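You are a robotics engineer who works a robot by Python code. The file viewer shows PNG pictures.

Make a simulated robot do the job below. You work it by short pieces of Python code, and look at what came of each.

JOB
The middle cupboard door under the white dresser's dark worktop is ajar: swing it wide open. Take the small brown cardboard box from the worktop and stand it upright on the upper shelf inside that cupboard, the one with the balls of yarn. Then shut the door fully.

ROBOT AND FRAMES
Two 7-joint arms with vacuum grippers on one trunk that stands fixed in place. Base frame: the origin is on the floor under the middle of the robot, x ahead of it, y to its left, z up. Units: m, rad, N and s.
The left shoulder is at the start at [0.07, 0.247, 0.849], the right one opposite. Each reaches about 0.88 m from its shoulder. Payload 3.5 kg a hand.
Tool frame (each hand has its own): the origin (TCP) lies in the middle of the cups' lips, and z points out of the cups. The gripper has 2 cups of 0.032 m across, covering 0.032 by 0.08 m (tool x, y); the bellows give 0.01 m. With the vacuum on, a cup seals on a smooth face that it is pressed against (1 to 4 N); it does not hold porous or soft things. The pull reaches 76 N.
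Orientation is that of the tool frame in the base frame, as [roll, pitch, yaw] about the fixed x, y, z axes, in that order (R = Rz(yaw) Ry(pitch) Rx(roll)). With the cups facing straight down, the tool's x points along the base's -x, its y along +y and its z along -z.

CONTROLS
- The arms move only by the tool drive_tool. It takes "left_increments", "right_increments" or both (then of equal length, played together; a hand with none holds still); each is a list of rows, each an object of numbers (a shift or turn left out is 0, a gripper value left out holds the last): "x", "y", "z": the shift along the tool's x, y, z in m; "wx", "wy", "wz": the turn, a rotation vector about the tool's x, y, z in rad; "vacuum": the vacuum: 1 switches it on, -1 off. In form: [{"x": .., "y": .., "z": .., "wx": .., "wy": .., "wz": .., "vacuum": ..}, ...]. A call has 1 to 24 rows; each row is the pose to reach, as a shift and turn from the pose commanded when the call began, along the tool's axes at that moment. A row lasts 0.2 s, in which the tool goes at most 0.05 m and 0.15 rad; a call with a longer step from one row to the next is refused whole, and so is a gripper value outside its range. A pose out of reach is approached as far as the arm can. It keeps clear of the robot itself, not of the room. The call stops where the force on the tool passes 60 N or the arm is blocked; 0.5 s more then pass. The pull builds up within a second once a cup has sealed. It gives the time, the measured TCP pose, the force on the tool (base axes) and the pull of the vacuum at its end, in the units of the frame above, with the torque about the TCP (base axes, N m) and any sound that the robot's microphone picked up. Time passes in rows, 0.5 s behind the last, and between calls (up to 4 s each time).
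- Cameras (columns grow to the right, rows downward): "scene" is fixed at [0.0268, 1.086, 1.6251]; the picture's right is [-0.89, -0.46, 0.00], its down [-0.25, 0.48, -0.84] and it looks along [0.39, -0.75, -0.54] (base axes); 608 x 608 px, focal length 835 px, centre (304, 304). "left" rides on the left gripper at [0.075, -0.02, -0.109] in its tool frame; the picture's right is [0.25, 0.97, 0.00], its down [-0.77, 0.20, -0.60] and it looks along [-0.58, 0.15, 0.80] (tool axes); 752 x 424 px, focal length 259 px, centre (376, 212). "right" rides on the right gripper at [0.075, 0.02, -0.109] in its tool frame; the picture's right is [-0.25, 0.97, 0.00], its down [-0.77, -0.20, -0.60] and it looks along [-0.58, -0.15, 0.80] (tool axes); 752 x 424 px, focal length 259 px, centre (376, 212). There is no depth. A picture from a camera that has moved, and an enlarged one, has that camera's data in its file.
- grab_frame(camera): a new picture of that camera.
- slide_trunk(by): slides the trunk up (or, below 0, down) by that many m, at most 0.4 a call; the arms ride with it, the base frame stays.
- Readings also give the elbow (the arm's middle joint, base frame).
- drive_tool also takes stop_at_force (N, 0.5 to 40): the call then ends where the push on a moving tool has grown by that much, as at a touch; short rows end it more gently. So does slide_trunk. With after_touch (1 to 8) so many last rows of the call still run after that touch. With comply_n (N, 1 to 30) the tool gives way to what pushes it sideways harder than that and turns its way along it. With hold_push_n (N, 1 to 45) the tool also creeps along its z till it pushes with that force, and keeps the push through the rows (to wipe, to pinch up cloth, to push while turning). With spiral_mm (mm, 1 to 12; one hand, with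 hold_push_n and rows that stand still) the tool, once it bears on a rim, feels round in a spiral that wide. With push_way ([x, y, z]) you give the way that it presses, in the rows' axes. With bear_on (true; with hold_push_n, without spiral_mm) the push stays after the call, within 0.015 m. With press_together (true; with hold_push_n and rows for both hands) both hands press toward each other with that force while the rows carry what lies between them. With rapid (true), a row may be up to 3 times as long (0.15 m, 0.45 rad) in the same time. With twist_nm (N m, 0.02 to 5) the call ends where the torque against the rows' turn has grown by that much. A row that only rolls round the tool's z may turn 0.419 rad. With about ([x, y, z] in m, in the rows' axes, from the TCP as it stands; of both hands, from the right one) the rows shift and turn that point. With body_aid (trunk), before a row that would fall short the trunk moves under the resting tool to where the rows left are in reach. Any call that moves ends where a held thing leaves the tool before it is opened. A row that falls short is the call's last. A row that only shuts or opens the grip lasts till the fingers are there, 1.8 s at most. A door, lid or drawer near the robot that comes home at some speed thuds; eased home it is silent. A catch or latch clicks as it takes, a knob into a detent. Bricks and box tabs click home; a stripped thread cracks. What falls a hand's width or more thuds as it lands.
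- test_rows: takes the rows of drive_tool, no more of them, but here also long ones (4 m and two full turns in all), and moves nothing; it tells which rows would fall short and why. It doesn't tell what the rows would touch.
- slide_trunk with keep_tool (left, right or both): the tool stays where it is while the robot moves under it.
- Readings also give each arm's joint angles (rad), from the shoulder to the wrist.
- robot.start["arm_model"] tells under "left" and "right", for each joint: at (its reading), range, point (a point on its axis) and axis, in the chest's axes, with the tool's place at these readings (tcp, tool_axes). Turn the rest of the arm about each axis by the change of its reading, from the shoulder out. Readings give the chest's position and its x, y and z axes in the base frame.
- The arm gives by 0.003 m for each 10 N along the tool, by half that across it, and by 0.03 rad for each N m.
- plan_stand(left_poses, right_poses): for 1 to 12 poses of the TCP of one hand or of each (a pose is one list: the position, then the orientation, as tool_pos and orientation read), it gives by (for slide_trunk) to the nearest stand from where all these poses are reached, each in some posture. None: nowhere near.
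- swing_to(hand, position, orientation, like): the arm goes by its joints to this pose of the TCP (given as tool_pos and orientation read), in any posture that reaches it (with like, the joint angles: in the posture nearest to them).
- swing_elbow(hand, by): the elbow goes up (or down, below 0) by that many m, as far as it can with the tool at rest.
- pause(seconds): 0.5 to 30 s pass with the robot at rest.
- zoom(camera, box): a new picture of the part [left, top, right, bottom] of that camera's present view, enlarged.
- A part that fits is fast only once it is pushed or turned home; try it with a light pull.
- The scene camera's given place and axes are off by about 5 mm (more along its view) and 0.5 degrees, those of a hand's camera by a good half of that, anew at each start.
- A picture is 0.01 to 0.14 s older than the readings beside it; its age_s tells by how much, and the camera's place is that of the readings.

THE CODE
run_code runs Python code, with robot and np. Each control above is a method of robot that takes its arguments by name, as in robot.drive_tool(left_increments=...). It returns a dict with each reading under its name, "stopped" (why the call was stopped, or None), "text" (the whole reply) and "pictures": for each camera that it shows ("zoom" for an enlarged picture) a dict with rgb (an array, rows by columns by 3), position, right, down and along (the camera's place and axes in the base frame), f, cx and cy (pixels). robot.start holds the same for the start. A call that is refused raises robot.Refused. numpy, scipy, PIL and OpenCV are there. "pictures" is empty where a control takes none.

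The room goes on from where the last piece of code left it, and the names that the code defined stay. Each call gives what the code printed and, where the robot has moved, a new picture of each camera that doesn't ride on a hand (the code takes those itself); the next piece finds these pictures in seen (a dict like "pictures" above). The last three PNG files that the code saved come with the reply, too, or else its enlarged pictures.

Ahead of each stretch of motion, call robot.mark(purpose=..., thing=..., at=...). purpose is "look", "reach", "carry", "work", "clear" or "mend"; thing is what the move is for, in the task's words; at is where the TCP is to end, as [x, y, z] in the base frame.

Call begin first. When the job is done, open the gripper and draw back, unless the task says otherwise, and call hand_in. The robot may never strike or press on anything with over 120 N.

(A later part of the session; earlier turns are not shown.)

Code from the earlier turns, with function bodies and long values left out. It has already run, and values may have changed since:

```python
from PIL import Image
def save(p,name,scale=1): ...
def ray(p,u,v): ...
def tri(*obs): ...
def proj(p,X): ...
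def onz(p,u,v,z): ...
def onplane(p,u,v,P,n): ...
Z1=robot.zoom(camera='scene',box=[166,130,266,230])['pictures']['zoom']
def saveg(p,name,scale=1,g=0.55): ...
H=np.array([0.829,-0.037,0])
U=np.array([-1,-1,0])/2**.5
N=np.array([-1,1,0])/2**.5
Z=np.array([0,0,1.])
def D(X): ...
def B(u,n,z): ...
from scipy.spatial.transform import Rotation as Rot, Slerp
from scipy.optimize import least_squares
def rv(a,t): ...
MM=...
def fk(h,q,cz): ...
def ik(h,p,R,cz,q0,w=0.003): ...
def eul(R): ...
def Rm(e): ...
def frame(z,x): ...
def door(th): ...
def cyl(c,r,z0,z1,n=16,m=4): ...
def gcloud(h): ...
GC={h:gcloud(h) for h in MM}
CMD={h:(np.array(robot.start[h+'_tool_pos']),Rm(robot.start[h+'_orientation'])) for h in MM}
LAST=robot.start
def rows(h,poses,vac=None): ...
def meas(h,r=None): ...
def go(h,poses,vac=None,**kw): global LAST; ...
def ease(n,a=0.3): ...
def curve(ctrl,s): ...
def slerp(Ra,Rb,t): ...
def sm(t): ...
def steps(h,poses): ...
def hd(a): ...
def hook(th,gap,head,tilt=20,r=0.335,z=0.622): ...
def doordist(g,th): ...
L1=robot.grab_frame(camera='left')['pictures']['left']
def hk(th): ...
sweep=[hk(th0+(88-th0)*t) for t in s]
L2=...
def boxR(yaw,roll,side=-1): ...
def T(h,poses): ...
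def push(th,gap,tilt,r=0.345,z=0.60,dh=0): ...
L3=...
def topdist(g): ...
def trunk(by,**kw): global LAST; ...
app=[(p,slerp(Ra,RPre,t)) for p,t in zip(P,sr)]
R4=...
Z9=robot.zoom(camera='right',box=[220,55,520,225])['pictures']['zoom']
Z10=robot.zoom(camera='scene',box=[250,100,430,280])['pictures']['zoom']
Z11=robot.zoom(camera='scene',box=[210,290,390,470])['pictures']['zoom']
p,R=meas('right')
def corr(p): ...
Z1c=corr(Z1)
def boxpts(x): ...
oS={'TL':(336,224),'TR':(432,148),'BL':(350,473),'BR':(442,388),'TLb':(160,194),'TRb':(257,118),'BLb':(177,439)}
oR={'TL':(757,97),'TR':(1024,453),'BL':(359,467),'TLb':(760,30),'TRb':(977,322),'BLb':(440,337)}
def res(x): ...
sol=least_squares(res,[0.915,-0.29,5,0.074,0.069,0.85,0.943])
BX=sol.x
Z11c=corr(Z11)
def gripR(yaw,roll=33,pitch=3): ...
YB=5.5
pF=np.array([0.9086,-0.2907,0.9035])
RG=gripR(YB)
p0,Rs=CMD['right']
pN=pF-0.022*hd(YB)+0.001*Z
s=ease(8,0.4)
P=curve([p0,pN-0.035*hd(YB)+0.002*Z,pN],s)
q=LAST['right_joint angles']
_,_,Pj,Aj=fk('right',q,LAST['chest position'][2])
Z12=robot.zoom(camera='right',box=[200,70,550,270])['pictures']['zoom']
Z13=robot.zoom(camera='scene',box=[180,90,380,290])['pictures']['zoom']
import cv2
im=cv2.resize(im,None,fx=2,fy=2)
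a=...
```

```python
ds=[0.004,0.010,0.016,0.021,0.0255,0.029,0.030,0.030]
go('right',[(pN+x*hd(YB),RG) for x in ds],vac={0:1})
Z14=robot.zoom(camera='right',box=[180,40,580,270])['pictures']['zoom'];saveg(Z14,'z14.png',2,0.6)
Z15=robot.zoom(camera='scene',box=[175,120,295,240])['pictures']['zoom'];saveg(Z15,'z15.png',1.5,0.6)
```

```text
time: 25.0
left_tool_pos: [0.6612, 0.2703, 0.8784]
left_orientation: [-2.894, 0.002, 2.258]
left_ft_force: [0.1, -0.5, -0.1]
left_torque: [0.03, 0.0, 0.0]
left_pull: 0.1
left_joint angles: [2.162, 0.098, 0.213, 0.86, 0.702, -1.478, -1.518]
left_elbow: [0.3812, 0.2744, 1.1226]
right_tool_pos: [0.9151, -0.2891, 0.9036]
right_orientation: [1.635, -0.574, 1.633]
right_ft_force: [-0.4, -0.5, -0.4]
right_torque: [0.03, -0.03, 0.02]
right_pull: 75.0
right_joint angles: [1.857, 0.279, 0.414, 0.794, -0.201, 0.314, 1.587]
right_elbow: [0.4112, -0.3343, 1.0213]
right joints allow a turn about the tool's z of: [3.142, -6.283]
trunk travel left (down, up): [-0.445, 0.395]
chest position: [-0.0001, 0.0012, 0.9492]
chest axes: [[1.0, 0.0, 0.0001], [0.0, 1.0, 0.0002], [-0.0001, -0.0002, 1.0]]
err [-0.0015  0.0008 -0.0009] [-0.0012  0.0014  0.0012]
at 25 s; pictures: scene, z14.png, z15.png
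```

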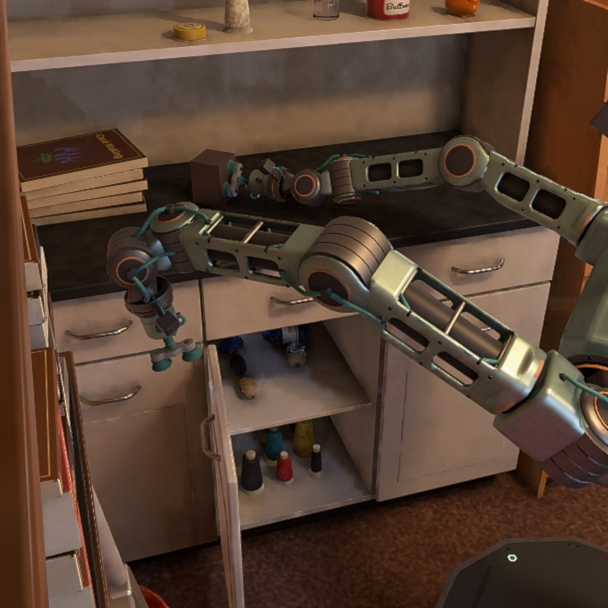

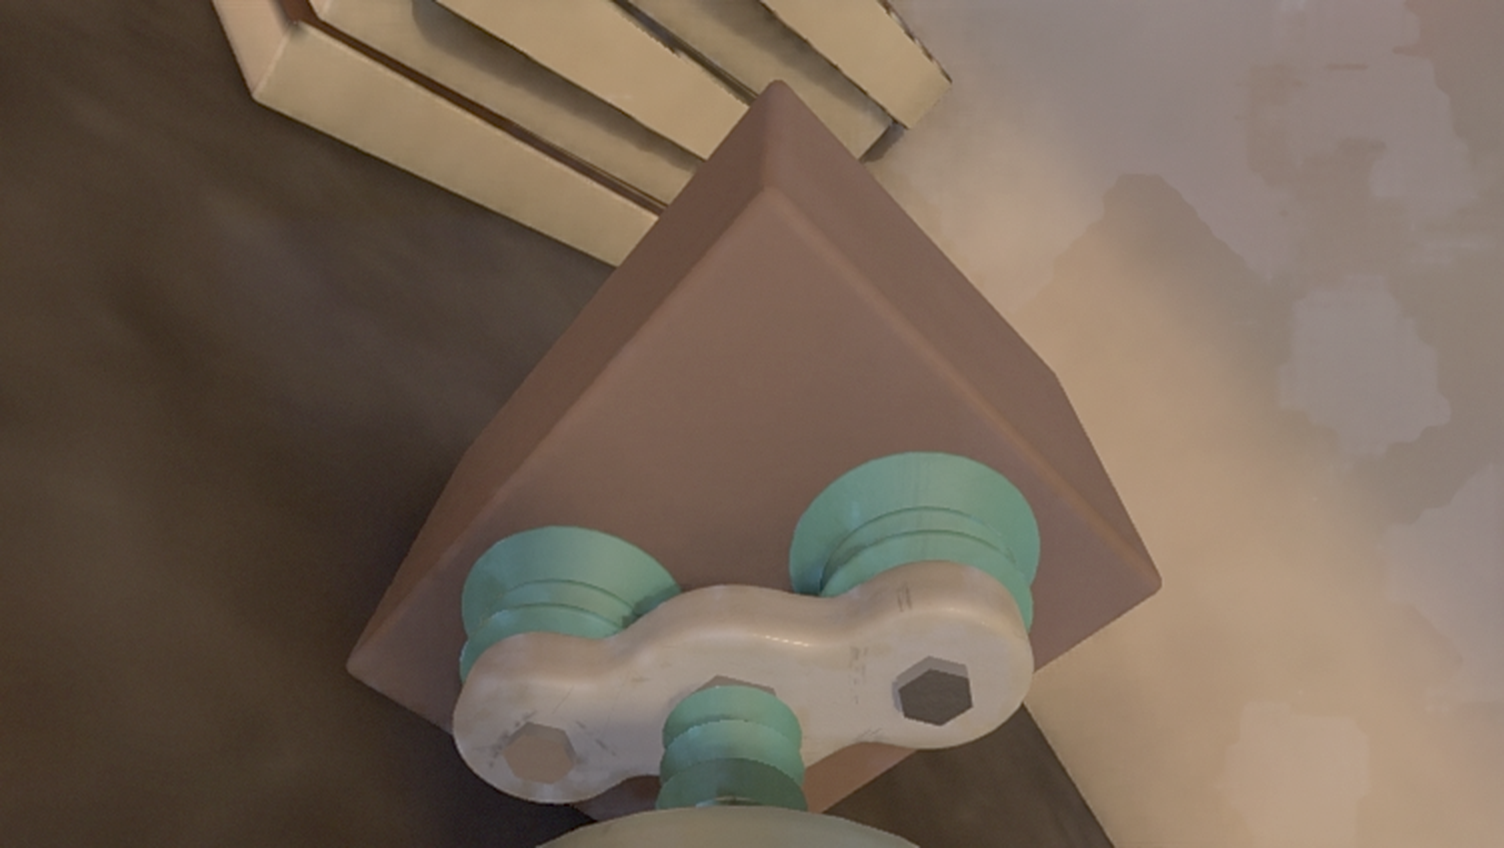

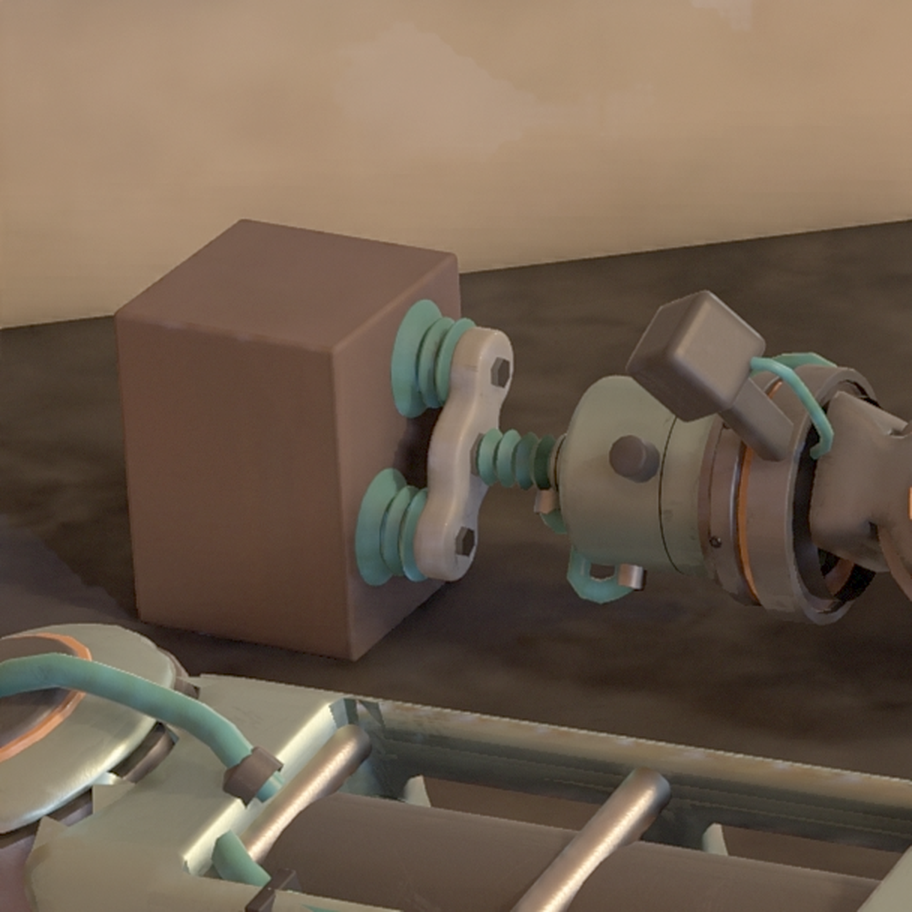

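```python
pG,RGm=meas('right')
bc=np.array([[a,b,c] for a in (0,0.034,0.068) for b in (-.037,0,.037) for c in (-0.051,0,0.043)])
BC=(bc@np.array([hd(YB),hd(YB+90),Z]))@RG   # box points in tool frame
YP=-40
pPl=B(0.222,-0.122,0.425)-0.034*hd(YP)
pOut=np.array([0.565,-0.085,0.915]);YO=-12
print(pPl,D(pOut),((BC@gripR(YO).T+pOut-H)@N).min())
p0,Rs=CMD['right'];s=ease(20,0.3)
P=curve([p0,p0+[-0.004,0,0.045],p0+[-0.13,0.03,0.05],pOut+[0.03,-0.02,0.045],pOut],s)
out=[(p,gripR(YB+(YO-YB)*sm((t-0.15)/0.85))) for p,t in zip(P,s)]
print([round(float(topdist(np.r_[BC,GC['right']]@R.T+p)),3) for p,R in out])
r=robot.test_rows(right_increments=rows('right',out+[(pOut+[0,0,-0.12],gripR(-28)),(pPl+[0,0,0.33],gripR(YP)),(pPl+[0,0,0.295],gripR(YP))]));print({k:v for k,v in r.items() if k!='pictures'},steps('right',out))
def swivel(h,q,cz):
    _,_,P,_=fk(h,q,cz);a=P[5]-P[1];a/=np.linalg.norm(a);e=P[3]-P[1];up=Z-a*a[2];up/=np.linalg.norm(up);o=np.cross(a,up)*(1 if h=='right' else -1)
    return np.degrees(np.arctan2(e@o,e@up))
def iks(h,p,R,cz,q0,sw):
    rg=MM[h]['rg'];q0=np.clip(q0,rg[:,0]+.021,rg[:,1]-.021)
    def f(q):
        a,b,_,_=fk(h,q,cz);return np.r_[a-p,0.3*Rot.from_matrix(b@R.T).as_rotvec(),0.0003*(swivel(h,q,cz)-sw)]
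    s=least_squares(f,q0,bounds=(rg[:,0]+.02,rg[:,1]-.02),max_nfev=80);return s.x,np.linalg.norm(s.fun[:6])
qG=np.array(LAST['right_joint angles']);print(swivel('right',qG,0.949))
for nm,p,R,cz in [('out',pOut,gripR(YO),0.949),('low',np.array([0.565,-0.085,0.49]),gripR(-28),0.65),('place',pPl,gripR(YP),0.65)]:
    for sw in (0,20,40,60):
        q,e=iks('right',p,R,cz,qG,sw);_,_,Pj,Aj=fk('right',q,cz);print(nm,sw,round(e,4),q.round(2),'elbow',D(Pj[3]),'j5',D(Pj[4]))
```

```text
[ 0.7322 -0.2584  0.425 ] [0.2206 0.1527 0.915 ] 0.0755538218204494
[0.005, 0.012, 0.025, 0.037, 0.045, 0.05, 0.052, 0.053, 0.054, 0.055, 0.055, 0.054, 0.053, 0.05, 0.045, 0.04, 0.042, 0.046, 0.049, 0.05]
{'stopped': None, 'text': 'right hand would fall short: row 21, 22 (row 21: joint 6 at its end (1 is at the shoulder); short by 0.088 m and 0.209 rad; another posture of the arm reaches the last pose; with body_aid the robot looks for a place from which the rows are in reach)', 'right hand would fall short': 'row 21, 22 (row 21: joint 6 at its end (1 is at the shoulder); short by 0.088 m and 0.209 rad; another posture of the arm reaches the last pose; with body_aid the robot looks for a place from which the rows are in reach)'} (np.float64(0.029976508174969937), 0.0364949161226507)
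31.73734416960949
out 0 0.0063 [ 2.08  0.18  0.7   2.17 -1.13  1.99  0.34] elbow [0.4891 0.1301 1.102 ] j5 [0.3668 0.243  0.905 ]
out 20 0.0043 [ 2.06  0.21  0.75  2.17 -1.06  1.99  0.35] elbow [0.4938 0.122  1.0939] j5 [0.3662 0.2446 0.9063]
out 40 0.0023 [ 2.02  0.24  0.8   2.17 -0.98  1.99  0.36] elbow [0.499  0.1135 1.0843] j5 [0.3658 0.2464 0.9078]
out 60 0.0 [ 1.99  0.27  0.87  2.18 -0.89  1.99  0.38] elbow [0.5047 0.1041 1.0722] j5 [0.3656 0.2483 0.9097]
low 0 0.044 [ 1.51  0.33  1.18  1.94 -0.12  1.99  0.89] elbow [0.5035 0.0811 0.6172] j5 [0.3285 0.244  0.5204]
low 20 0.0438 [ 1.5   0.34  1.2   1.94 -0.09  1.99  0.9 ] elbow [0.5049 0.0806 0.6137] j5 [0.3281 0.2442 0.5213]
low 40 0.0437 [ 1.49  0.34  1.22  1.94 -0.06  1.99  0.91] elbow [0.5063 0.0803 0.6102] j5 [0.3277 0.2444 0.5223]
low 60 0.0437 [ 1.47  0.34  1.24  1.94 -0.03  1.99  0.92] elbow [0.5076 0.08   0.6066] j5 [0.3273 0.2445 0.5232]
place 0 0.0 [ 1.68 -0.18  0.36  1.13  1.39  0.68  2.96] elbow [0.3844 0.1935 0.6603] j5 [0.2115 0.1623 0.4714]
place 20 0.0062 [1.46 0.19 1.22 1.06 1.45 1.44 2.4 ] elbow [0.4618 0.1125 0.5995] j5 [0.2209 0.1045 0.5078]
place 40 0.0028 [1.42 0.22 1.32 1.08 1.45 1.51 2.34] elbow [0.4708 0.1073 0.5901] j5 [0.2257 0.1005 0.51  ]
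place 60 0.0004 [1.4  0.23 1.37 1.1  1.45 1.56 2.31] elbow [0.4762 0.1046 0.5842] j5 [0.2288 0.0985 0.5112]
at 25 s; pictures: scene
```

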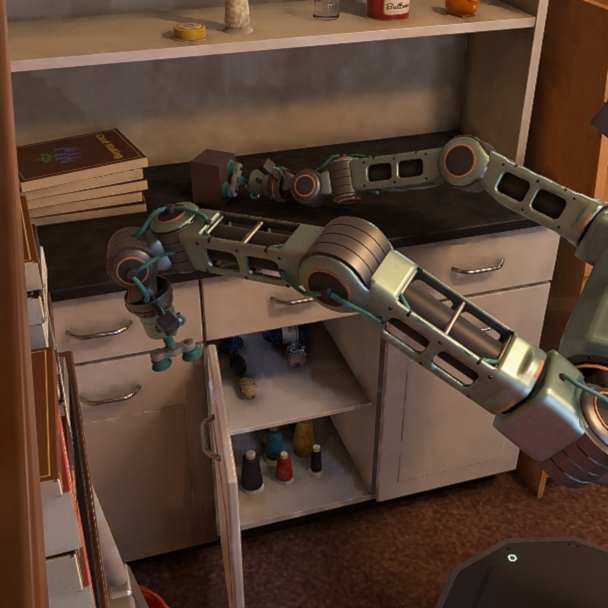

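```python
def sim(h,poses,cz,q,W=None):
    q=np.array(q,float);out=[];rg=MM[h]['rg']
    for p,R in poses:
        for k in range(8):
            a,b,P,A=fk(h,q,cz);J=np.r_[np.cross(A,a-P).T,A.T];e=np.r_[p-a,Rot.from_matrix(R@b.T).as_rotvec()]
            q=np.clip(q+J.T@np.linalg.solve(J@J.T+1e-5*np.eye(6),e)*(1/(5-k) if k<5 else 1),rg[:,0],rg[:,1])
        out.append(q.copy())
    return out
print('model',sim('right',app,0.949,[2.953,-0.291,-0.337,2.353,-0.428,-0.654,-0.024])[-1],'real [2.204, 0.412, 0.222, 1.496, -0.353, 0.705, 1.335]')
print('model',sim('left',sweep,0.849,[1.88,-0.393,1.08,1.04,0.798,-0.428,-0.129])[-1],'real [2.058, 0.354, 0.77, 1.578, 0.745, -0.757, -1.056]')
def disc(c,a,r,hl):
    x=np.cross(a,[0.3,0.5,0.81]);x/=np.linalg.norm(x);y=np.cross(a,x)
    return np.array([c+s*hl*a+r*(np.cos(t)*x+np.sin(t)*y) for s in (-1,0,1) for t in np.linspace(0,6.283,16,endpoint=False)])
def armcloud(h,q,cz):
    _,_,P,A=fk(h,q,cz);o=[disc(P[3],A[3],.06,.052),disc(P[4],A[4],.034,.047),disc(P[5],A[5],.035,.04)]
    for a,b,r in ((P[2],P[3],.055),(P[3],P[4],.05)):
        d=(b-a)/np.linalg.norm(b-a);o+=[disc(a+(b-a)*t,d,r,.025) for t in (.15,.5,.85)]
    return np.concatenate(o)
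OBS=[([0.383,-0.5,0],[0.8,0,0.82]),([-0.4,-0.5,0],[0.015,0,0.82]),([-0.4,-0.5,0.655],[0.8,0,0.82]),([-0.4,-0.5,0.82],[0.8,0.026,0.853]),([0,-0.5,0.365],[0.4,-0.045,0.378]),
 ([0.13,0,0.73],[0.265,0.035,0.75]),([0.52,0,0.73],[0.66,0.035,0.75]),([0.52,0,0.575],[0.66,0.035,0.595]),([0.81,-0.5,0],[1.5,0.12,1.5])]
def clear(g):
    q=np.c_[(g-H)@U,(g-H)@N,g[:,2]];return min(np.linalg.norm(np.maximum(0,np.maximum(np.array(a)-q,q-np.array(b))),axis=1).min() for a,b in OBS)
def plan(pOut,YO,YP,cz2,uP=0.22):
    p0,Rs=CMD['right'];s=ease(20,0.3)
    P=curve([p0,p0+[-0.004,0,0.045],p0+[-0.12,0.04,0.05],pOut+[0.03,-0.025,0.045],pOut],s)
    out=[(p,gripR(YB+(YO-YB)*sm((t-0.1)/0.9))) for p,t in zip(P,s)]
    pPl=B(uP,-0.12,0.445)-0.034*hd(YP);p1=pOut+(cz2-0.949)*Z;s=ease(16,0.3)
    P=curve([p1,p1+[0.01,-0.01,-0.1],pPl+0.08*N+0.015*Z,pPl],s)
    inn=[(p,gripR(YO+(YP-YO)*sm((t-0.15)/0.85))) for p,t in zip(P,s)]
    return out,inn
for YO,YP,cz2 in [(20,-15,0.65),(20,-22,0.65),(20,-30,0.65),(20,-22,0.70),(20,-22,0.60),(10,-22,0.65),(30,-22,0.65)]:
    out,inn=plan(np.array([0.60,-0.075,0.915]),YO,YP,cz2)
    Q1=sim('right',out,0.949,qG);Q2=sim('right',inn,cz2,Q1[-1])
    print(YO,YP,cz2,Q1[-1].round(2),round(swivel('right',Q1[-1],.949)),Q2[-1].round(2),round(swivel('right',Q2[-1],cz2)),'clear out %.3f down %.3f in %.3f'%(min(clear(armcloud('right',q,.949)) for q in Q1[4:]),min(clear(armcloud('right',Q1[-1],c)) for c in np.linspace(cz2,.949,8)),min(clear(armcloud('right',q,cz2)) for q in Q2)))
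```

```text
model [ 2.2066  0.4047  0.213   1.4978 -0.3522  0.7106  1.346 ] real [2.204, 0.412, 0.222, 1.496, -0.353, 0.705, 1.335]
model [ 2.0652  0.3501  0.7548  1.5804  0.7325 -0.7648 -1.0533] real [2.058, 0.354, 0.77, 1.578, 0.745, -0.757, -1.056]
20 -15 0.65 [ 2.38  0.28  0.49  2.2  -0.26  1.14  1.38] 33 [ 1.68  0.56  0.72  1.65 -0.44  1.3   0.93] 57 clear out 0.051 down 0.046 in 0.000
20 -22 0.65 [ 2.38  0.28  0.49  2.2  -0.26  1.14  1.38] 33 [ 1.58  0.56  0.9   1.6  -0.42  1.41  0.82] 65 clear out 0.051 down 0.046 in 0.000
20 -30 0.65 [ 2.38  0.28  0.49  2.2  -0.26  1.14  1.38] 33 [ 1.49  0.52  1.03  1.53 -0.42  1.54  0.73] 72 clear out 0.051 down 0.046 in 0.000
20 -22 0.7 [ 2.38  0.28  0.49  2.2  -0.26  1.14  1.38] 33 [ 1.49  0.5   0.82  1.49 -0.57  1.4   0.79] 63 clear out 0.051 down 0.068 in 0.000
20 -22 0.6 [ 2.38  0.28  0.49  2.2  -0.26  1.14  1.38] 33 [ 1.63  0.63  1.03  1.69 -0.21  1.42  0.87] 69 clear out 0.051 down 0.040 in 0.000
10 -22 0.65 [2.15 0.29 1.03 2.16 1.16 1.24 2.32] 43 [1.73 0.38 0.84 1.55 0.85 1.36 2.09] 44 clear out 0.051 down 0.017 in 0.000
30 -22 0.65 [ 2.33  0.37  0.39  2.17 -0.68  0.9   0.97] 37 [ 1.52  0.57  0.93  1.58 -0.65  1.39  0.58] 69 clear out 0.051 down 0.014 in 0.000
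at 25 s; pictures: none, as the robot has not moved
```

```python
import itertools,time
t0=time.time();resu=[]
for (px,py),YO in itertools.product([(0.60,-0.075),(0.635,-0.04),(0.57,-0.105)],(14,20,27)):
    out,_=plan(np.array([px,py,0.915]),YO,-20,0.65);Q1=sim('right',out,0.949,qG)
    q0=Q1[-1]
    qs=q0
    for sw in np.linspace(swivel('right',q0,.949),0,5)[1:]: qs,e=iks('right',*out[-1],0.949,qs,sw)
    for YP,cz2 in itertools.product((-8,-15,-22),(0.65,0.72,0.78)):
        _,inn=plan(np.array([px,py,0.915]),YO,YP,cz2)
        for nm,qq in (('no',q0),('swing',qs)):
            Q2=sim('right',inn,cz2,qq)
            c1=min(clear(armcloud('right',qq,c)) for c in np.linspace(cz2,.949,6));c2=min(clear(armcloud('right',q,cz2)) for q in Q2[1::2])
            resu.append((nm,round(float(min(c1,c2)),3),px,py,YO,YP,cz2,round(swivel('right',q0,.949)),round(swivel('right',Q2[-1],cz2)),Q2[-1].round(2)))
for nm in ('no','swing'):
    for r_ in sorted([x for x in resu if x[0]==nm],key=lambda x:-x[1])[:14]: print(r_)
print(time.time()-t0)
```

```text
('no', 0.007, 0.635, -0.04, 14, -8, 0.78, 38, 15, array([1.62, 0.16, 0.21, 1.4 , 0.01, 1.3 , 1.94]))
('no', 0.006, 0.6, -0.075, 14, -8, 0.78, 39, 15, array([ 1.62,  0.16,  0.21,  1.4 , -0.  ,  1.3 ,  1.93]))
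('no', 0.006, 0.635, -0.04, 14, -8, 0.65, 38, 20, array([1.95, 0.25, 0.26, 1.69, 0.07, 1.25, 1.88]))
('no', 0.005, 0.6, -0.075, 14, -8, 0.65, 39, 20, array([1.95, 0.26, 0.27, 1.69, 0.06, 1.25, 1.86]))
('no', 0.005, 0.635, -0.04, 14, -8, 0.72, 38, 17, array([1.78, 0.2 , 0.22, 1.55, 0.03, 1.29, 1.92]))
('no', 0.004, 0.6, -0.075, 14, -8, 0.72, 39, 17, array([1.78, 0.2 , 0.23, 1.55, 0.02, 1.29, 1.9 ]))
('no', 0.003, 0.57, -0.105, 14, -8, 0.65, 39, 22, array([1.95, 0.27, 0.28, 1.69, 0.03, 1.25, 1.82]))
('no', 0.003, 0.57, -0.105, 14, -8, 0.78, 39, 16, array([ 1.62,  0.17,  0.21,  1.4 , -0.04,  1.3 ,  1.88]))
('no', 0.002, 0.57, -0.105, 14, -8, 0.72, 39, 18, array([ 1.77,  0.21,  0.23,  1.55, -0.03,  1.29,  1.85]))
('no', 0.0, 0.6, -0.075, 14, -15, 0.65, 39, 39, array([1.83, 0.42, 0.59, 1.66, 0.23, 1.32, 1.69]))
('no', 0.0, 0.6, -0.075, 14, -15, 0.72, 39, 34, array([1.7 , 0.33, 0.5 , 1.53, 0.13, 1.34, 1.73]))
('no', 0.0, 0.6, -0.075, 14, -15, 0.78, 39, 30, array([1.56, 0.26, 0.45, 1.37, 0.08, 1.34, 1.78]))
('no', 0.0, 0.6, -0.075, 14, -22, 0.65, 39, 55, array([1.68, 0.5 , 0.89, 1.61, 0.31, 1.42, 1.52]))
('no', 0.0, 0.6, -0.075, 14, -22, 0.72, 39, 48, array([1.58, 0.4 , 0.76, 1.48, 0.2 , 1.42, 1.58]))
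('swing', 0.026, 0.635, -0.04, 14, -15, 0.72, 38, 15, array([1.73, 0.12, 0.38, 1.47, 0.73, 1.26, 2.46]))
('swing', 0.017, 0.6, -0.075, 14, -15, 0.72, 39, 18, array([1.72, 0.16, 0.41, 1.48, 0.67, 1.28, 2.37]))
('swing', 0.017, 0.635, -0.04, 14, -22, 0.65, 38, 30, array([1.78, 0.23, 0.68, 1.51, 1.09, 1.25, 2.49]))
('swing', 0.015, 0.635, -0.04, 14, -15, 0.78, 38, 13, array([1.58, 0.09, 0.34, 1.32, 0.65, 1.26, 2.44]))
('swing', 0.014, 0.6, -0.075, 14, -8, 0.65, 39, 0, array([1.96, 0.01, 0.12, 1.67, 0.5 , 1.2 , 2.51]))
('swing', 0.014, 0.6, -0.075, 14, -8, 0.72, 39, 1, array([1.78, 0.02, 0.13, 1.53, 0.51, 1.25, 2.51]))
('swing', 0.014, 0.6, -0.075, 14, -8, 0.78, 39, -1, array([1.61, 0.  , 0.11, 1.37, 0.49, 1.26, 2.51]))
('swing', 0.014, 0.635, -0.04, 14, -8, 0.65, 38, 0, array([1.96, 0.01, 0.11, 1.67, 0.51, 1.2 , 2.53]))
('swing', 0.014, 0.635, -0.04, 14, -8, 0.72, 38, 0, array([1.78, 0.01, 0.12, 1.53, 0.52, 1.24, 2.53]))
('swing', 0.014, 0.635, -0.04, 14, -8, 0.78, 38, -1, array([1.61, 0.  , 0.11, 1.37, 0.49, 1.25, 2.52]))
('swing', 0.014, 0.57, -0.105, 14, -8, 0.65, 39, 0, array([1.96, 0.01, 0.12, 1.67, 0.51, 1.2 , 2.52]))
('swing', 0.014, 0.57, -0.105, 14, -8, 0.72, 39, 1, array([1.78, 0.02, 0.13, 1.53, 0.51, 1.25, 2.51]))
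('swing', 0.014, 0.57, -0.105, 14, -8, 0.78, 39, -1, array([1.61, 0.  , 0.11, 1.37, 0.49, 1.25, 2.51]))
('swing', 0.014, 0.57, -0.105, 14, -15, 0.72, 39, 20, array([1.72, 0.18, 0.43, 1.49, 0.61, 1.29, 2.29]))
14.08548641204834
at 25 s; pictures: none, as the robot has not moved
```

```python
def parts(q,cz):
    g=armcloud('right',q,cz);return [round(float(clear(x)),3) for x in (g[:48],g[48:96],g[96:144],g[144:288],g[288:])]
for cz in (0.65,0.75):
  for YP in (-15,-22,-30,-38):
    pPl=B(0.213,-0.113,0.428)-0.034*hd(YP);q=np.array([1.73,0.12,0.38,1.47,0.73,1.26,2.46])
    for sw in (20,10,0,-10,-20):
        q,e=iks('right',pPl,gripR(YP),cz,q,sw);print(cz,YP,sw,round(e,3),q.round(2),parts(q,cz))
```

```text
0.65 -15 20 0.0 [1.84 0.17 0.46 1.58 0.79 1.25 2.42] [0.017, 0.082, 0.049, 0.052, 0.059]
0.65 -15 10 0.0 [1.85 0.06 0.36 1.56 0.91 1.17 2.66] [0.054, 0.103, 0.047, 0.077, 0.078]
0.65 -15 0 0.0 [ 1.86 -0.06  0.23  1.55  0.96  1.1   2.85] [0.082, 0.119, 0.046, 0.109, 0.097]
0.65 -15 -10 0.0 [ 1.85 -0.15  0.13  1.55  0.98  1.03  2.98] [0.106, 0.127, 0.047, 0.135, 0.109]
0.65 -15 -20 0.001 [ 1.85 -0.15  0.13  1.55  0.97  1.03  2.98] [0.106, 0.127, 0.047, 0.136, 0.109]
0.65 -22 20 0.0 [1.77 0.1  0.56 1.45 1.17 1.17 2.69] [0.042, 0.129, 0.071, 0.071, 0.074]
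0.65 -22 10 0.0 [ 1.79 -0.    0.42  1.45  1.18  1.07  2.84] [0.068, 0.143, 0.071, 0.096, 0.096]
0.65 -22 0 0.0 [ 1.81 -0.1   0.28  1.45  1.16  0.97  2.97] [0.095, 0.152, 0.072, 0.127, 0.117]
0.65 -22 -10 0.0 [ 1.81 -0.12  0.27  1.45  1.16  0.95  2.98] [0.098, 0.152, 0.072, 0.13, 0.119]
0.65 -22 -20 0.001 [ 1.81 -0.12  0.26  1.45  1.15  0.95  2.98] [0.099, 0.152, 0.072, 0.131, 0.119]
0.65 -30 20 0.0 [1.7  0.03 0.63 1.3  1.38 1.06 2.81] [0.062, 0.161, 0.099, 0.1, 0.092]
0.65 -30 10 0.0 [ 1.73 -0.06  0.47  1.31  1.34  0.94  2.91] [0.083, 0.173, 0.1, 0.122, 0.112]
0.65 -30 0 0.0 [ 1.75 -0.13  0.36  1.32  1.3   0.85  2.98] [0.103, 0.181, 0.101, 0.141, 0.127]
0.65 -30 -10 0.001 [ 1.76 -0.13  0.35  1.32  1.3   0.84  2.98] [0.104, 0.181, 0.101, 0.142, 0.127]
0.65 -30 -20 0.001 [ 1.76 -0.14  0.34  1.32  1.29  0.83  2.98] [0.105, 0.181, 0.101, 0.143, 0.128]
0.65 -38 20 0.006 [1.47 0.18 1.21 1.1  1.45 1.44 2.4 ] [0.027, 0.127, 0.125, 0.054, 0.063]
0.65 -38 10 0.0 [ 1.67 -0.11  0.52  1.13  1.44  0.83  2.89] [0.098, 0.18, 0.127, 0.14, 0.127]
0.65 -38 0 0.0 [ 1.7  -0.19  0.36  1.16  1.38  0.69  2.97] [0.121, 0.19, 0.127, 0.158, 0.145]
0.65 -38 -10 0.001 [ 1.7  -0.21  0.33  1.16  1.37  0.66  2.98] [0.125, 0.191, 0.127, 0.161, 0.148]
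0.65 -38 -20 0.001 [ 1.7  -0.21  0.32  1.16  1.36  0.65  2.98] [0.127, 0.191, 0.126, 0.162, 0.149]
0.75 -15 20 0.0 [1.6  0.14 0.42 1.37 0.57 1.3  2.27] [0.026, 0.069, 0.05, 0.051, 0.055]
0.75 -15 10 0.0 [1.6  0.04 0.33 1.33 0.79 1.23 2.57] [0.053, 0.095, 0.047, 0.078, 0.075]
0.75 -15 0 0.0 [ 1.59 -0.06  0.22  1.3   0.91  1.15  2.8 ] [0.077, 0.114, 0.046, 0.107, 0.094]
0.75 -15 -10 0.0 [ 1.58 -0.15  0.09  1.29  0.98  1.06  2.98] [0.103, 0.127, 0.047, 0.136, 0.109]
0.75 -15 -20 0.0 [ 1.58 -0.16  0.09  1.29  0.97  1.06  2.98] [0.103, 0.127, 0.047, 0.136, 0.109]
0.75 -22 20 0.0 [1.53 0.07 0.53 1.23 0.97 1.24 2.55] [0.048, 0.117, 0.072, 0.073, 0.078]
0.75 -22 10 0.0 [ 1.54 -0.02  0.41  1.2   1.06  1.14  2.75] [0.071, 0.134, 0.071, 0.099, 0.096]
0.75 -22 0 0.0 [ 1.54 -0.11  0.27  1.19  1.1   1.03  2.9 ] [0.093, 0.148, 0.072, 0.126, 0.115]
0.75 -22 -10 0.0 [ 1.54 -0.16  0.19  1.19  1.11  0.97  2.98] [0.106, 0.152, 0.072, 0.14, 0.124]
0.75 -22 -20 0.001 [ 1.54 -0.16  0.18  1.19  1.11  0.96  2.98] [0.106, 0.152, 0.072, 0.141, 0.124]
0.75 -30 20 0.0 [1.46 0.   0.61 1.05 1.19 1.15 2.66] [0.073, 0.15, 0.099, 0.103, 0.099]
0.75 -30 10 0.0 [ 1.48 -0.07  0.47  1.04  1.22  1.03  2.8 ] [0.09, 0.163, 0.099, 0.124, 0.115]
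0.75 -30 0 0.0 [ 1.48 -0.15  0.32  1.04  1.23  0.9   2.92] [0.109, 0.176, 0.1, 0.146, 0.132]
0.75 -30 -10 0.0 [ 1.49 -0.2   0.22  1.04  1.22  0.82  2.98] [0.122, 0.181, 0.101, 0.158, 0.141]
0.75 -30 -20 0.001 [ 1.48 -0.2   0.22  1.04  1.22  0.82  2.98] [0.123, 0.181, 0.101, 0.159, 0.142]
0.75 -38 20 0.0 [ 1.39 -0.06  0.7   0.84  1.29  1.09  2.63] [0.096, 0.154, 0.126, 0.133, 0.119]
0.75 -38 10 0.0 [ 1.4  -0.12  0.55  0.83  1.3   0.95  2.74] [0.109, 0.167, 0.127, 0.149, 0.133]
0.75 -38 0 0.0 [ 1.41 -0.19  0.39  0.83  1.3   0.81  2.83] [0.124, 0.179, 0.127, 0.162, 0.146]
0.75 -38 -10 0.0 [ 1.41 -0.25  0.22  0.84  1.28  0.66  2.93] [0.142, 0.192, 0.127, 0.176, 0.161]
0.75 -38 -20 0.0 [ 1.41 -0.29  0.12  0.85  1.26  0.58  2.98] [0.153, 0.196, 0.127, 0.185, 0.169]
at 25 s; pictures: none, as the robot has not moved
```

```python
def plan2(uO,YO,YP,cz2,mid,y0,y1,k0,k1,Ymid=0):
    p0,Rs=CMD['right'];s=ease(22,0.3)
    nO=0.068-(BC@gripR(YO).T@N).min();pOut=B(uO,nO,0.91)
    P=curve([p0,p0+[-0.004,0,0.045],p0+[-0.11,mid,0.05],pOut+[0.025,-0.025,0.045],pOut],s)
    out=[(p,gripR(YB+(YO-YB)*sm((t-y0)/(y1-y0))+Ymid*np.sin(np.pi*np.clip((t-0.08)/0.92,0,1))**2)) for p,t in zip(P,s)]
    pPl=B(0.217,-0.115,0.447)-0.034*hd(YP);p1=pOut+(cz2-0.949)*Z;s=ease(18,0.3)
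    P=curve([p1,p1+[0,0,-0.6*(p1[2]-0.447)],pPl+0.08*N+0.015*Z,pPl],s)
    inn=[(p,gripR(YO+(YP-YO)*sm((t-k0)/(k1-k0)))) for p,t in zip(P,s)]
    return out,inn
def ev(x,q=None):
    out,inn=plan2(*x);cz2=x[3];Q1=sim('right',out,0.949,qG if q is None else q);Q2=sim('right',inn,cz2,Q1[-1]);Q=np.array(Q1+Q2);rg=MM['right']['rg']
    mar=np.minimum(Q-rg[:,0],rg[:,1]-Q).min();st=np.abs(np.diff(Q,axis=0)).max()
    c=min(min(clear(armcloud('right',Q1[-1],c)) for c in np.linspace(cz2,.949,5)),min(clear(armcloud('right',q,cz2)) for q in Q2[2::3]))
    return round(float(c),3),round(float(mar),2),round(float(st),2),round(swivel('right',Q1[-1],.949)),round(swivel('right',Q2[-1],cz2)),Q1[-1].round(2),Q2[-1].round(2)
rng=np.random.default_rng(0);t0=time.time();RS=[]
while time.time()-t0<45:
    x=(rng.uniform(.11,.26),rng.uniform(-5,22),rng.uniform(-32,-18),rng.uniform(.65,.76),rng.uniform(0,.14),0.08,rng.uniform(.5,1),rng.uniform(0,.6),1.0,rng.choice([0,rng.uniform(-20,0)]))
    RS.append((x,ev(x)))
ok=[r for r in RS if r[1][1]>0.04];print(len(RS),len(ok))
for x,e in sorted(ok,key=lambda r:-r[1][0])[:15]: print(np.round(x,2),e)
```

```text
409 159
[  0.15   6.38 -29.49   0.75   0.13   0.08   0.82   0.53   1.   -12.61] (0.035, 0.05, 0.19, 42, 35, array([2.09, 0.15, 1.08, 2.  , 1.36, 1.19, 2.49]), array([1.48, 0.15, 0.82, 1.17, 1.14, 1.32, 2.46]))
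[  0.15   9.25 -31.82   0.74   0.03   0.08   0.65   0.53   1.   -16.07] (0.021, 0.26, 0.27, 42, 54, array([2.13, 0.21, 1.02, 2.02, 1.04, 1.2 , 2.22]), array([1.42, 0.29, 1.04, 1.24, 0.85, 1.48, 2.02]))
[  0.17   7.78 -28.97   0.69   0.03   0.08   0.64   0.56   1.     0.  ] (0.02, 0.11, 0.29, 45, 45, array([2.08, 0.21, 1.1 , 2.06, 1.33, 1.23, 2.43]), array([1.56, 0.26, 0.98, 1.32, 1.22, 1.39, 2.38]))
[  0.15   7.33 -31.36   0.74   0.13   0.08   0.88   0.3    1.    -3.12] (0.019, 0.17, 0.16, 43, 49, array([2.08, 0.18, 1.08, 2.01, 1.28, 1.21, 2.4 ]), array([1.44, 0.24, 1.  , 1.21, 1.01, 1.44, 2.19]))
[  0.12   4.15 -25.85   0.7    0.08   0.08   0.84   0.23   1.     0.  ] (0.018, 0.07, 0.17, 43, 39, array([2.04, 0.09, 1.11, 1.86, 1.32, 1.17, 2.4 ]), array([1.59, 0.24, 0.84, 1.36, 1.1 , 1.35, 2.38]))
[  0.13   5.79 -27.04   0.72   0.05   0.08   0.82   0.5    1.   -13.28] (0.017, 0.23, 0.18, 42, 43, array([2.08, 0.12, 1.08, 1.91, 1.23, 1.17, 2.36]), array([1.54, 0.26, 0.89, 1.33, 1.01, 1.4 , 2.26]))
[  0.18   9.78 -30.47   0.73   0.06   0.08   0.81   0.52   1.     0.  ] (0.016, 0.24, 0.26, 46, 46, array([2.1 , 0.28, 1.08, 2.14, 1.22, 1.25, 2.33]), array([1.47, 0.24, 0.98, 1.23, 1.07, 1.42, 2.27]))
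[  0.16   8.63 -31.86   0.74   0.13   0.08   0.63   0.42   1.    -9.75] (0.013, 0.25, 0.2, 43, 52, array([2.11, 0.22, 1.06, 2.06, 1.21, 1.22, 2.35]), array([1.43, 0.26, 1.04, 1.22, 0.98, 1.46, 2.14]))
[  0.2   11.49 -26.64   0.71   0.14   0.08   0.71   0.51   1.     0.  ] (0.011, 0.19, 0.25, 46, 47, array([2.15, 0.36, 1.02, 2.22, 1.03, 1.27, 2.18]), array([1.54, 0.3 , 0.93, 1.37, 0.93, 1.42, 2.15]))
[  0.12   9.72 -28.89   0.73   0.11   0.08   0.62   0.52   1.   -16.45] (0.01, 0.28, 0.24, 40, 55, array([2.14, 0.16, 0.96, 1.93, 0.86, 1.15, 2.1 ]), array([1.47, 0.35, 1.  , 1.35, 0.69, 1.48, 1.87]))
[  0.17   8.83 -29.28   0.74   0.12   0.08   0.66   0.3    1.     0.  ] (0.009, 0.16, 0.21, 45, 47, array([2.09, 0.24, 1.08, 2.1 , 1.27, 1.24, 2.39]), array([1.48, 0.26, 0.95, 1.26, 0.98, 1.42, 2.2 ]))
[  0.17   8.45 -29.55   0.69   0.05   0.08   0.62   0.46   1.     0.  ] (0.008, 0.17, 0.24, 45, 52, array([2.08, 0.23, 1.09, 2.08, 1.28, 1.23, 2.39]), array([1.52, 0.31, 1.06, 1.34, 1.11, 1.45, 2.21]))
[  0.15   8.33 -25.57   0.7    0.05   0.08   0.86   0.49   1.   -17.29] (0.007, 0.3, 0.2, 42, 46, array([2.11, 0.19, 1.04, 2.  , 1.12, 1.2 , 2.28]), array([1.58, 0.32, 0.91, 1.41, 0.91, 1.41, 2.14]))
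[  0.13   6.53 -23.27   0.69   0.1    0.08   0.62   0.09   1.     0.  ] (0.006, 0.11, 0.16, 44, 37, array([2.07, 0.15, 1.09, 1.92, 1.18, 1.18, 2.29]), array([1.65, 0.26, 0.78, 1.43, 1.02, 1.34, 2.35]))
[  0.18  14.13 -27.56   0.75   0.04   0.08   0.5    0.43   1.     0.  ] (0.005, 0.17, 0.21, 39, 56, array([2.27, 0.32, 0.79, 2.18, 0.46, 1.22, 1.82]), array([1.45, 0.37, 0.91, 1.36, 0.25, 1.48, 1.54]))
at 25 s; pictures: none, as the robot has not moved
```

```python
def swing0(q,pose,cz,to=3):
    for sw in np.linspace(swivel('right',q,cz),to,6)[1:]: q,e=iks('right',*pose,cz,q,sw)
    return q
qA=swing0(qG,CMD['right'],0.949);print(qA)
def evb(x):
    out,inn=plan2(*x);cz2=x[3];Q1=sim('right',out,0.949,qG);qs=swing0(Q1[-1],out[-1],.949);Q2=sim('right',inn,cz2,qs);Q=np.array(Q1+[qs]+Q2);rg=MM['right']['rg']
    mar=np.minimum(Q-rg[:,0],rg[:,1]-Q).min();st=np.abs(np.diff(Q2,axis=0)).max()
    c=min(min(clear(armcloud('right',qs,c)) for c in np.linspace(cz2,.949,5)),min(clear(armcloud('right',q,cz2)) for q in Q2[2::3]))
    return round(float(c),3),round(float(mar),2),round(float(st),2),round(swivel('right',Q1[-1],.949)),round(swivel('right',Q2[-1],cz2)),qs.round(2),Q2[-1].round(2)
t0=time.time();RA=[];RB=[]
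while time.time()-t0<50:
    x=(rng.uniform(.13,.27),rng.uniform(5,30),rng.uniform(-32,-18),rng.uniform(.66,.76),rng.uniform(0,.1),0.08,rng.uniform(.7,1),rng.uniform(0.1,.6),1.0,0)
    RA.append((x,ev(x,qA)));RB.append((x,evb(x)))
for RR in (RA,RB):
    ok=[r for r in RR if r[1][1]>0.04];print(len(RR),len(ok))
    for x,e in sorted(ok,key=lambda r:-r[1][0])[:10]: print(np.round(x,2),e)
```

```text
[ 1.8928  0.0992 -0.0769  0.7741 -0.2347  0.3987  2.0853]
151 26
[  0.15  12.52 -30.75   0.73   0.07   0.08   0.78   0.51   1.     0.  ] (0.026, 0.11, 0.29, 8, 49, array([ 2.45, -0.13,  0.54,  2.07,  0.68,  1.1 ,  2.53]), array([1.47, 0.25, 1.01, 1.24, 1.06, 1.43, 2.23]))
[  0.19  12.54 -24.13   0.73   0.06   0.08   0.8    0.5    1.     0.  ] (0.02, 0.14, 0.19, 9, 28, array([ 2.47, -0.08,  0.55,  2.19,  0.77,  1.17,  2.59]), array([1.59, 0.15, 0.67, 1.31, 1.08, 1.27, 2.53]))
[  0.15  13.29 -27.85   0.74   0.04   0.08   0.93   0.46   1.     0.  ] (0.016, 0.13, 0.23, 8, 46, array([ 2.45, -0.13,  0.52,  2.07,  0.6 ,  1.1 ,  2.47]), array([1.49, 0.27, 0.91, 1.29, 0.89, 1.42, 2.14]))
[  0.16  11.99 -30.01   0.72   0.04   0.08   0.86   0.39   1.     0.  ] (0.016, 0.18, 0.22, 8, 47, array([ 2.44, -0.13,  0.56,  2.08,  0.73,  1.09,  2.56]), array([1.49, 0.26, 0.99, 1.27, 1.09, 1.42, 2.26]))
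[  0.15  13.2  -28.18   0.71   0.05   0.08   0.78   0.46   1.     0.  ] (0.013, 0.12, 0.26, 8, 50, array([ 2.45, -0.13,  0.53,  2.06,  0.61,  1.09,  2.47]), array([1.52, 0.31, 0.99, 1.35, 0.96, 1.44, 2.13]))
[  0.21  13.09 -21.31   0.74   0.07   0.08   0.78   0.34   1.     0.  ] (0.01, 0.25, 0.22, 10, 28, array([ 2.48, -0.04,  0.55,  2.25,  0.74,  1.21,  2.56]), array([1.59, 0.17, 0.62, 1.34, 0.89, 1.31, 2.39]))
[  0.21  12.39 -28.03   0.73   0.04   0.08   0.95   0.21   1.     0.  ] (0.004, 0.2, 0.23, 10, 44, array([ 2.46, -0.06,  0.57,  2.24,  0.85,  1.19,  2.65]), array([1.51, 0.25, 0.91, 1.29, 1.02, 1.4 , 2.27]))
[  0.25  14.38 -31.     0.75   0.08   0.08   0.83   0.43   1.     0.  ] (0.003, 0.05, 0.25, 10, 62, array([ 2.57,  0.02,  0.28,  2.39, -0.04,  1.3 ,  1.94]), array([1.4 , 0.38, 0.99, 1.33, 0.19, 1.52, 1.42]))
[  0.16  13.09 -20.34   0.75   0.07   0.08   0.93   0.15   1.     0.  ] (0.001, 0.27, 0.14, 8, 26, array([ 2.46, -0.13,  0.53,  2.08,  0.63,  1.1 ,  2.49]), array([1.59, 0.17, 0.59, 1.35, 0.84, 1.31, 2.38]))
[  0.14  13.02 -28.91   0.68   0.04   0.08   0.88   0.36   1.     0.  ] (0.001, 0.17, 0.23, 8, 54, array([ 2.44, -0.15,  0.53,  2.03,  0.61,  1.07,  2.47]), array([1.53, 0.34, 1.08, 1.38, 1.04, 1.47, 2.12]))
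151 25
[  0.19  12.54 -24.13   0.73   0.06   0.08   0.8    0.5    1.     0.  ] (0.041, 0.05, 0.17, 43, 21, array([ 2.5 , -0.16,  0.5 ,  2.19,  0.74,  1.15,  2.68]), array([1.6 , 0.08, 0.58, 1.29, 1.14, 1.21, 2.66]))
[  0.15  12.52 -30.75   0.73   0.07   0.08   0.78   0.51   1.     0.  ] (0.032, 0.1, 0.28, 41, 44, array([ 2.47, -0.2 ,  0.5 ,  2.08,  0.66,  1.08,  2.6 ]), array([1.48, 0.21, 0.96, 1.22, 1.15, 1.39, 2.35]))
[  0.21  13.09 -21.31   0.74   0.07   0.08   0.78   0.34   1.     0.  ] (0.022, 0.12, 0.14, 43, 22, array([ 2.52, -0.14,  0.48,  2.25,  0.73,  1.19,  2.67]), array([1.6 , 0.12, 0.56, 1.32, 0.98, 1.26, 2.53]))
[  0.15  13.29 -27.85   0.74   0.04   0.08   0.93   0.46   1.     0.  ] (0.019, 0.12, 0.23, 40, 43, array([ 2.48, -0.19,  0.48,  2.07,  0.59,  1.08,  2.54]), array([1.5 , 0.24, 0.89, 1.27, 0.97, 1.4 , 2.25]))
[  0.16  11.99 -30.01   0.72   0.04   0.08   0.86   0.39   1.     0.  ] (0.019, 0.11, 0.22, 42, 43, array([ 2.47, -0.2 ,  0.51,  2.08,  0.71,  1.08,  2.63]), array([1.51, 0.21, 0.94, 1.24, 1.17, 1.38, 2.38]))
[  0.15  13.2  -28.18   0.71   0.05   0.08   0.78   0.46   1.     0.  ] (0.017, 0.1, 0.25, 40, 47, array([ 2.48, -0.19,  0.48,  2.07,  0.6 ,  1.08,  2.55]), array([1.53, 0.28, 0.96, 1.33, 1.05, 1.42, 2.24]))
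[  0.16  13.09 -20.34   0.75   0.07   0.08   0.93   0.15   1.     0.  ] (0.007, 0.21, 0.12, 40, 23, array([ 2.48, -0.19,  0.48,  2.08,  0.62,  1.09,  2.56]), array([1.6 , 0.14, 0.55, 1.34, 0.9 , 1.28, 2.47]))
[  0.14  13.02 -28.91   0.68   0.04   0.08   0.88   0.36   1.     0.  ] (0.007, 0.14, 0.24, 40, 51, array([ 2.46, -0.21,  0.49,  2.03,  0.6 ,  1.06,  2.54]), array([1.54, 0.31, 1.05, 1.36, 1.14, 1.44, 2.24]))
[  0.14  13.44 -20.03   0.73   0.1    0.08   0.95   0.43   1.     0.  ] (0.004, 0.12, 0.15, 39, 29, array([ 2.47, -0.2 ,  0.48,  2.04,  0.57,  1.07,  2.52]), array([1.63, 0.2 , 0.61, 1.4 , 0.82, 1.32, 2.33]))
[  0.25  14.38 -31.     0.75   0.08   0.08   0.83   0.43   1.     0.  ] (0.003, 0.12, 0.25, 27, 59, array([ 2.6 , -0.08,  0.29,  2.38,  0.18,  1.3 ,  2.24]), array([1.41, 0.35, 1.01, 1.31, 0.43, 1.51, 1.64]))
at 25 s; pictures: none, as the robot has not moved
```

```python
BG=np.r_[BC,GC['right']]
def evs(uO,YO,YP,cz2,nM=0.0,zM=0.47,sw=3,verbose=False):
    out,_=plan2(uO,YO,YP,cz2,0.05,0.08,1,0,1);Q1=sim('right',out,0.949,qG)
    pM=B(0.215,nM,zM)-0.034*hd(YP+6);RM=gripR(YP+6)
    qM,e=iks('right',pM,RM,cz2,np.array([1.8,-0.1,0.35,1.5,1.2,1.0,2.85]),sw)
    cb=[];ca=[];tl=[]
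    for t in np.linspace(0,1,13):
        q=Q1[-1]+(qM-Q1[-1])*t;p,R,_,_=fk('right',q,cz2);cb.append(clear(BG@R.T+p));ca.append(clear(armcloud('right',q,cz2)));tl.append(np.degrees(np.arccos(min(1,(R@RG.T@Z)[2]))))
        if verbose: print(D(p),round(cb[-1],3),round(ca[-1],3),round(tl[-1]))
    pPl=B(0.22,-0.118,0.43)-0.034*hd(YP)
    Q2=sim('right',[(pM+(pPl-pM)*t,slerp(RM,gripR(YP),t)) for t in np.linspace(0,1,8)],cz2,qM)
    cd=min(clear(armcloud('right',Q1[-1],c)) for c in np.linspace(cz2,.949,7))
    print(uO,YO,YP,cz2,'e %.3f'%e,'down %.3f box %.3f arm %.3f tilt %.0f end %.3f'%(cd,min(cb),min(ca),max(tl),clear(armcloud('right',Q2[-1],cz2))),Q1[-1].round(2),qM.round(2),Q2[-1].round(2))
    return out,pM,RM,qM
for uO,YO in [(0.2,15),(0.2,19),(0.2,23),(0.24,19),(0.16,19)]:
    for YP,cz2 in [(-24,0.69),(-28,0.69),(-24,0.73)]: evs(uO,YO,YP,cz2,sw=7)
```

```text
0.2 15 -24 0.69 e 0.040 down 0.049 box 0.032 arm 0.026 tilt 8 end 0.023 [2.33 0.33 0.68 2.23 0.26 1.23 1.71] [ 1.81 -0.01  0.61  1.65  1.45  1.14  2.98] [1.63 0.21 0.73 1.38 1.06 1.31 2.44]
0.2 15 -28 0.69 e 0.047 down 0.049 box 0.033 arm 0.031 tilt 9 end 0.023 [2.33 0.33 0.68 2.23 0.26 1.23 1.71] [ 1.81 -0.07  0.59  1.59  1.45  1.02  2.98] [1.56 0.24 0.88 1.31 1.15 1.36 2.4 ]
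0.2 15 -24 0.73 e 0.038 down 0.074 box 0.007 arm 0.023 tilt 7 end 0.028 [2.33 0.33 0.68 2.23 0.26 1.23 1.71] [ 1.68 -0.02  0.61  1.55  1.45  1.21  2.98] [1.56 0.14 0.64 1.28 1.02 1.28 2.5 ]
0.2 19 -24 0.69 e 0.040 down 0.058 box 0.036 arm 0.032 tilt 10 end 0.023 [ 2.38  0.29  0.45  2.23 -0.33  1.16  1.32] [ 1.81 -0.01  0.61  1.65  1.45  1.14  2.98] [1.63 0.21 0.73 1.38 1.06 1.31 2.44]
0.2 19 -28 0.69 e 0.047 down 0.058 box 0.034 arm 0.037 tilt 12 end 0.023 [ 2.38  0.29  0.45  2.23 -0.33  1.16  1.32] [ 1.81 -0.07  0.59  1.59  1.45  1.02  2.98] [1.56 0.24 0.88 1.31 1.15 1.36 2.4 ]
0.2 19 -24 0.73 e 0.038 down 0.082 box 0.017 arm 0.027 tilt 9 end 0.028 [ 2.38  0.29  0.45  2.23 -0.33  1.16  1.32] [ 1.68 -0.02  0.61  1.55  1.45  1.21  2.98] [1.56 0.14 0.64 1.28 1.02 1.28 2.5 ]
0.2 23 -24 0.69 e 0.040 down 0.036 box 0.028 arm 0.022 tilt 13 end 0.023 [ 2.34  0.34  0.39  2.21 -0.59  1.06  1.07] [ 1.81 -0.01  0.61  1.65  1.45  1.14  2.98] [1.63 0.21 0.73 1.38 1.06 1.31 2.44]
0.2 23 -28 0.69 e 0.047 down 0.036 box 0.023 arm 0.026 tilt 15 end 0.023 [ 2.34  0.34  0.39  2.21 -0.59  1.06  1.07] [ 1.81 -0.07  0.59  1.59  1.45  1.02  2.98] [1.56 0.24 0.88 1.31 1.15 1.36 2.4 ]
0.2 23 -24 0.73 e 0.038 down 0.060 box 0.029 arm 0.019 tilt 12 end 0.028 [ 2.34  0.34  0.39  2.21 -0.59  1.06  1.07] [ 1.68 -0.02  0.61  1.55  1.45  1.21  2.98] [1.56 0.14 0.64 1.28 1.02 1.28 2.5 ]
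0.24 19 -24 0.69 e 0.040 down 0.018 box 0.022 arm 0.009 tilt 14 end 0.023 [ 2.33  0.41  0.36  2.34 -0.76  1.16  0.84] [ 1.81 -0.01  0.61  1.65  1.45  1.14  2.98] [1.63 0.21 0.73 1.38 1.06 1.31 2.44]
0.24 19 -28 0.69 e 0.047 down 0.018 box 0.017 arm 0.012 tilt 16 end 0.023 [ 2.33  0.41  0.36  2.34 -0.76  1.16  0.84] [ 1.81 -0.07  0.59  1.59  1.45  1.02  2.98] [1.56 0.24 0.88 1.31 1.15 1.36 2.4 ]
0.24 19 -24 0.73 e 0.038 down 0.042 box 0.030 arm 0.009 tilt 13 end 0.028 [ 2.33  0.41  0.36  2.34 -0.76  1.16  0.84] [ 1.68 -0.02  0.61  1.55  1.45  1.21  2.98] [1.56 0.14 0.64 1.28 1.02 1.28 2.5 ]
0.16 19 -24 0.69 e 0.040 down 0.061 box 0.034 arm 0.037 tilt 9 end 0.023 [ 2.33  0.24  0.57  2.11 -0.06  1.12  1.53] [ 1.81 -0.01  0.61  1.65  1.45  1.14  2.98] [1.63 0.21 0.73 1.38 1.06 1.31 2.44]
0.16 19 -28 0.69 e 0.047 down 0.061 box 0.036 arm 0.042 tilt 10 end 0.023 [ 2.33  0.24  0.57  2.11 -0.06  1.12  1.53] [ 1.81 -0.07  0.59  1.59  1.45  1.02  2.98] [1.56 0.24 0.88 1.31 1.15 1.36 2.4 ]
0.16 19 -24 0.73 e 0.038 down 0.084 box 0.010 arm 0.031 tilt 8 end 0.028 [ 2.33  0.24  0.57  2.11 -0.06  1.12  1.53] [ 1.68 -0.02  0.61  1.55  1.45  1.21  2.98] [1.56 0.14 0.64 1.28 1.02 1.28 2.5 ]
at 25 s; pictures: none, as the robot has not moved
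```

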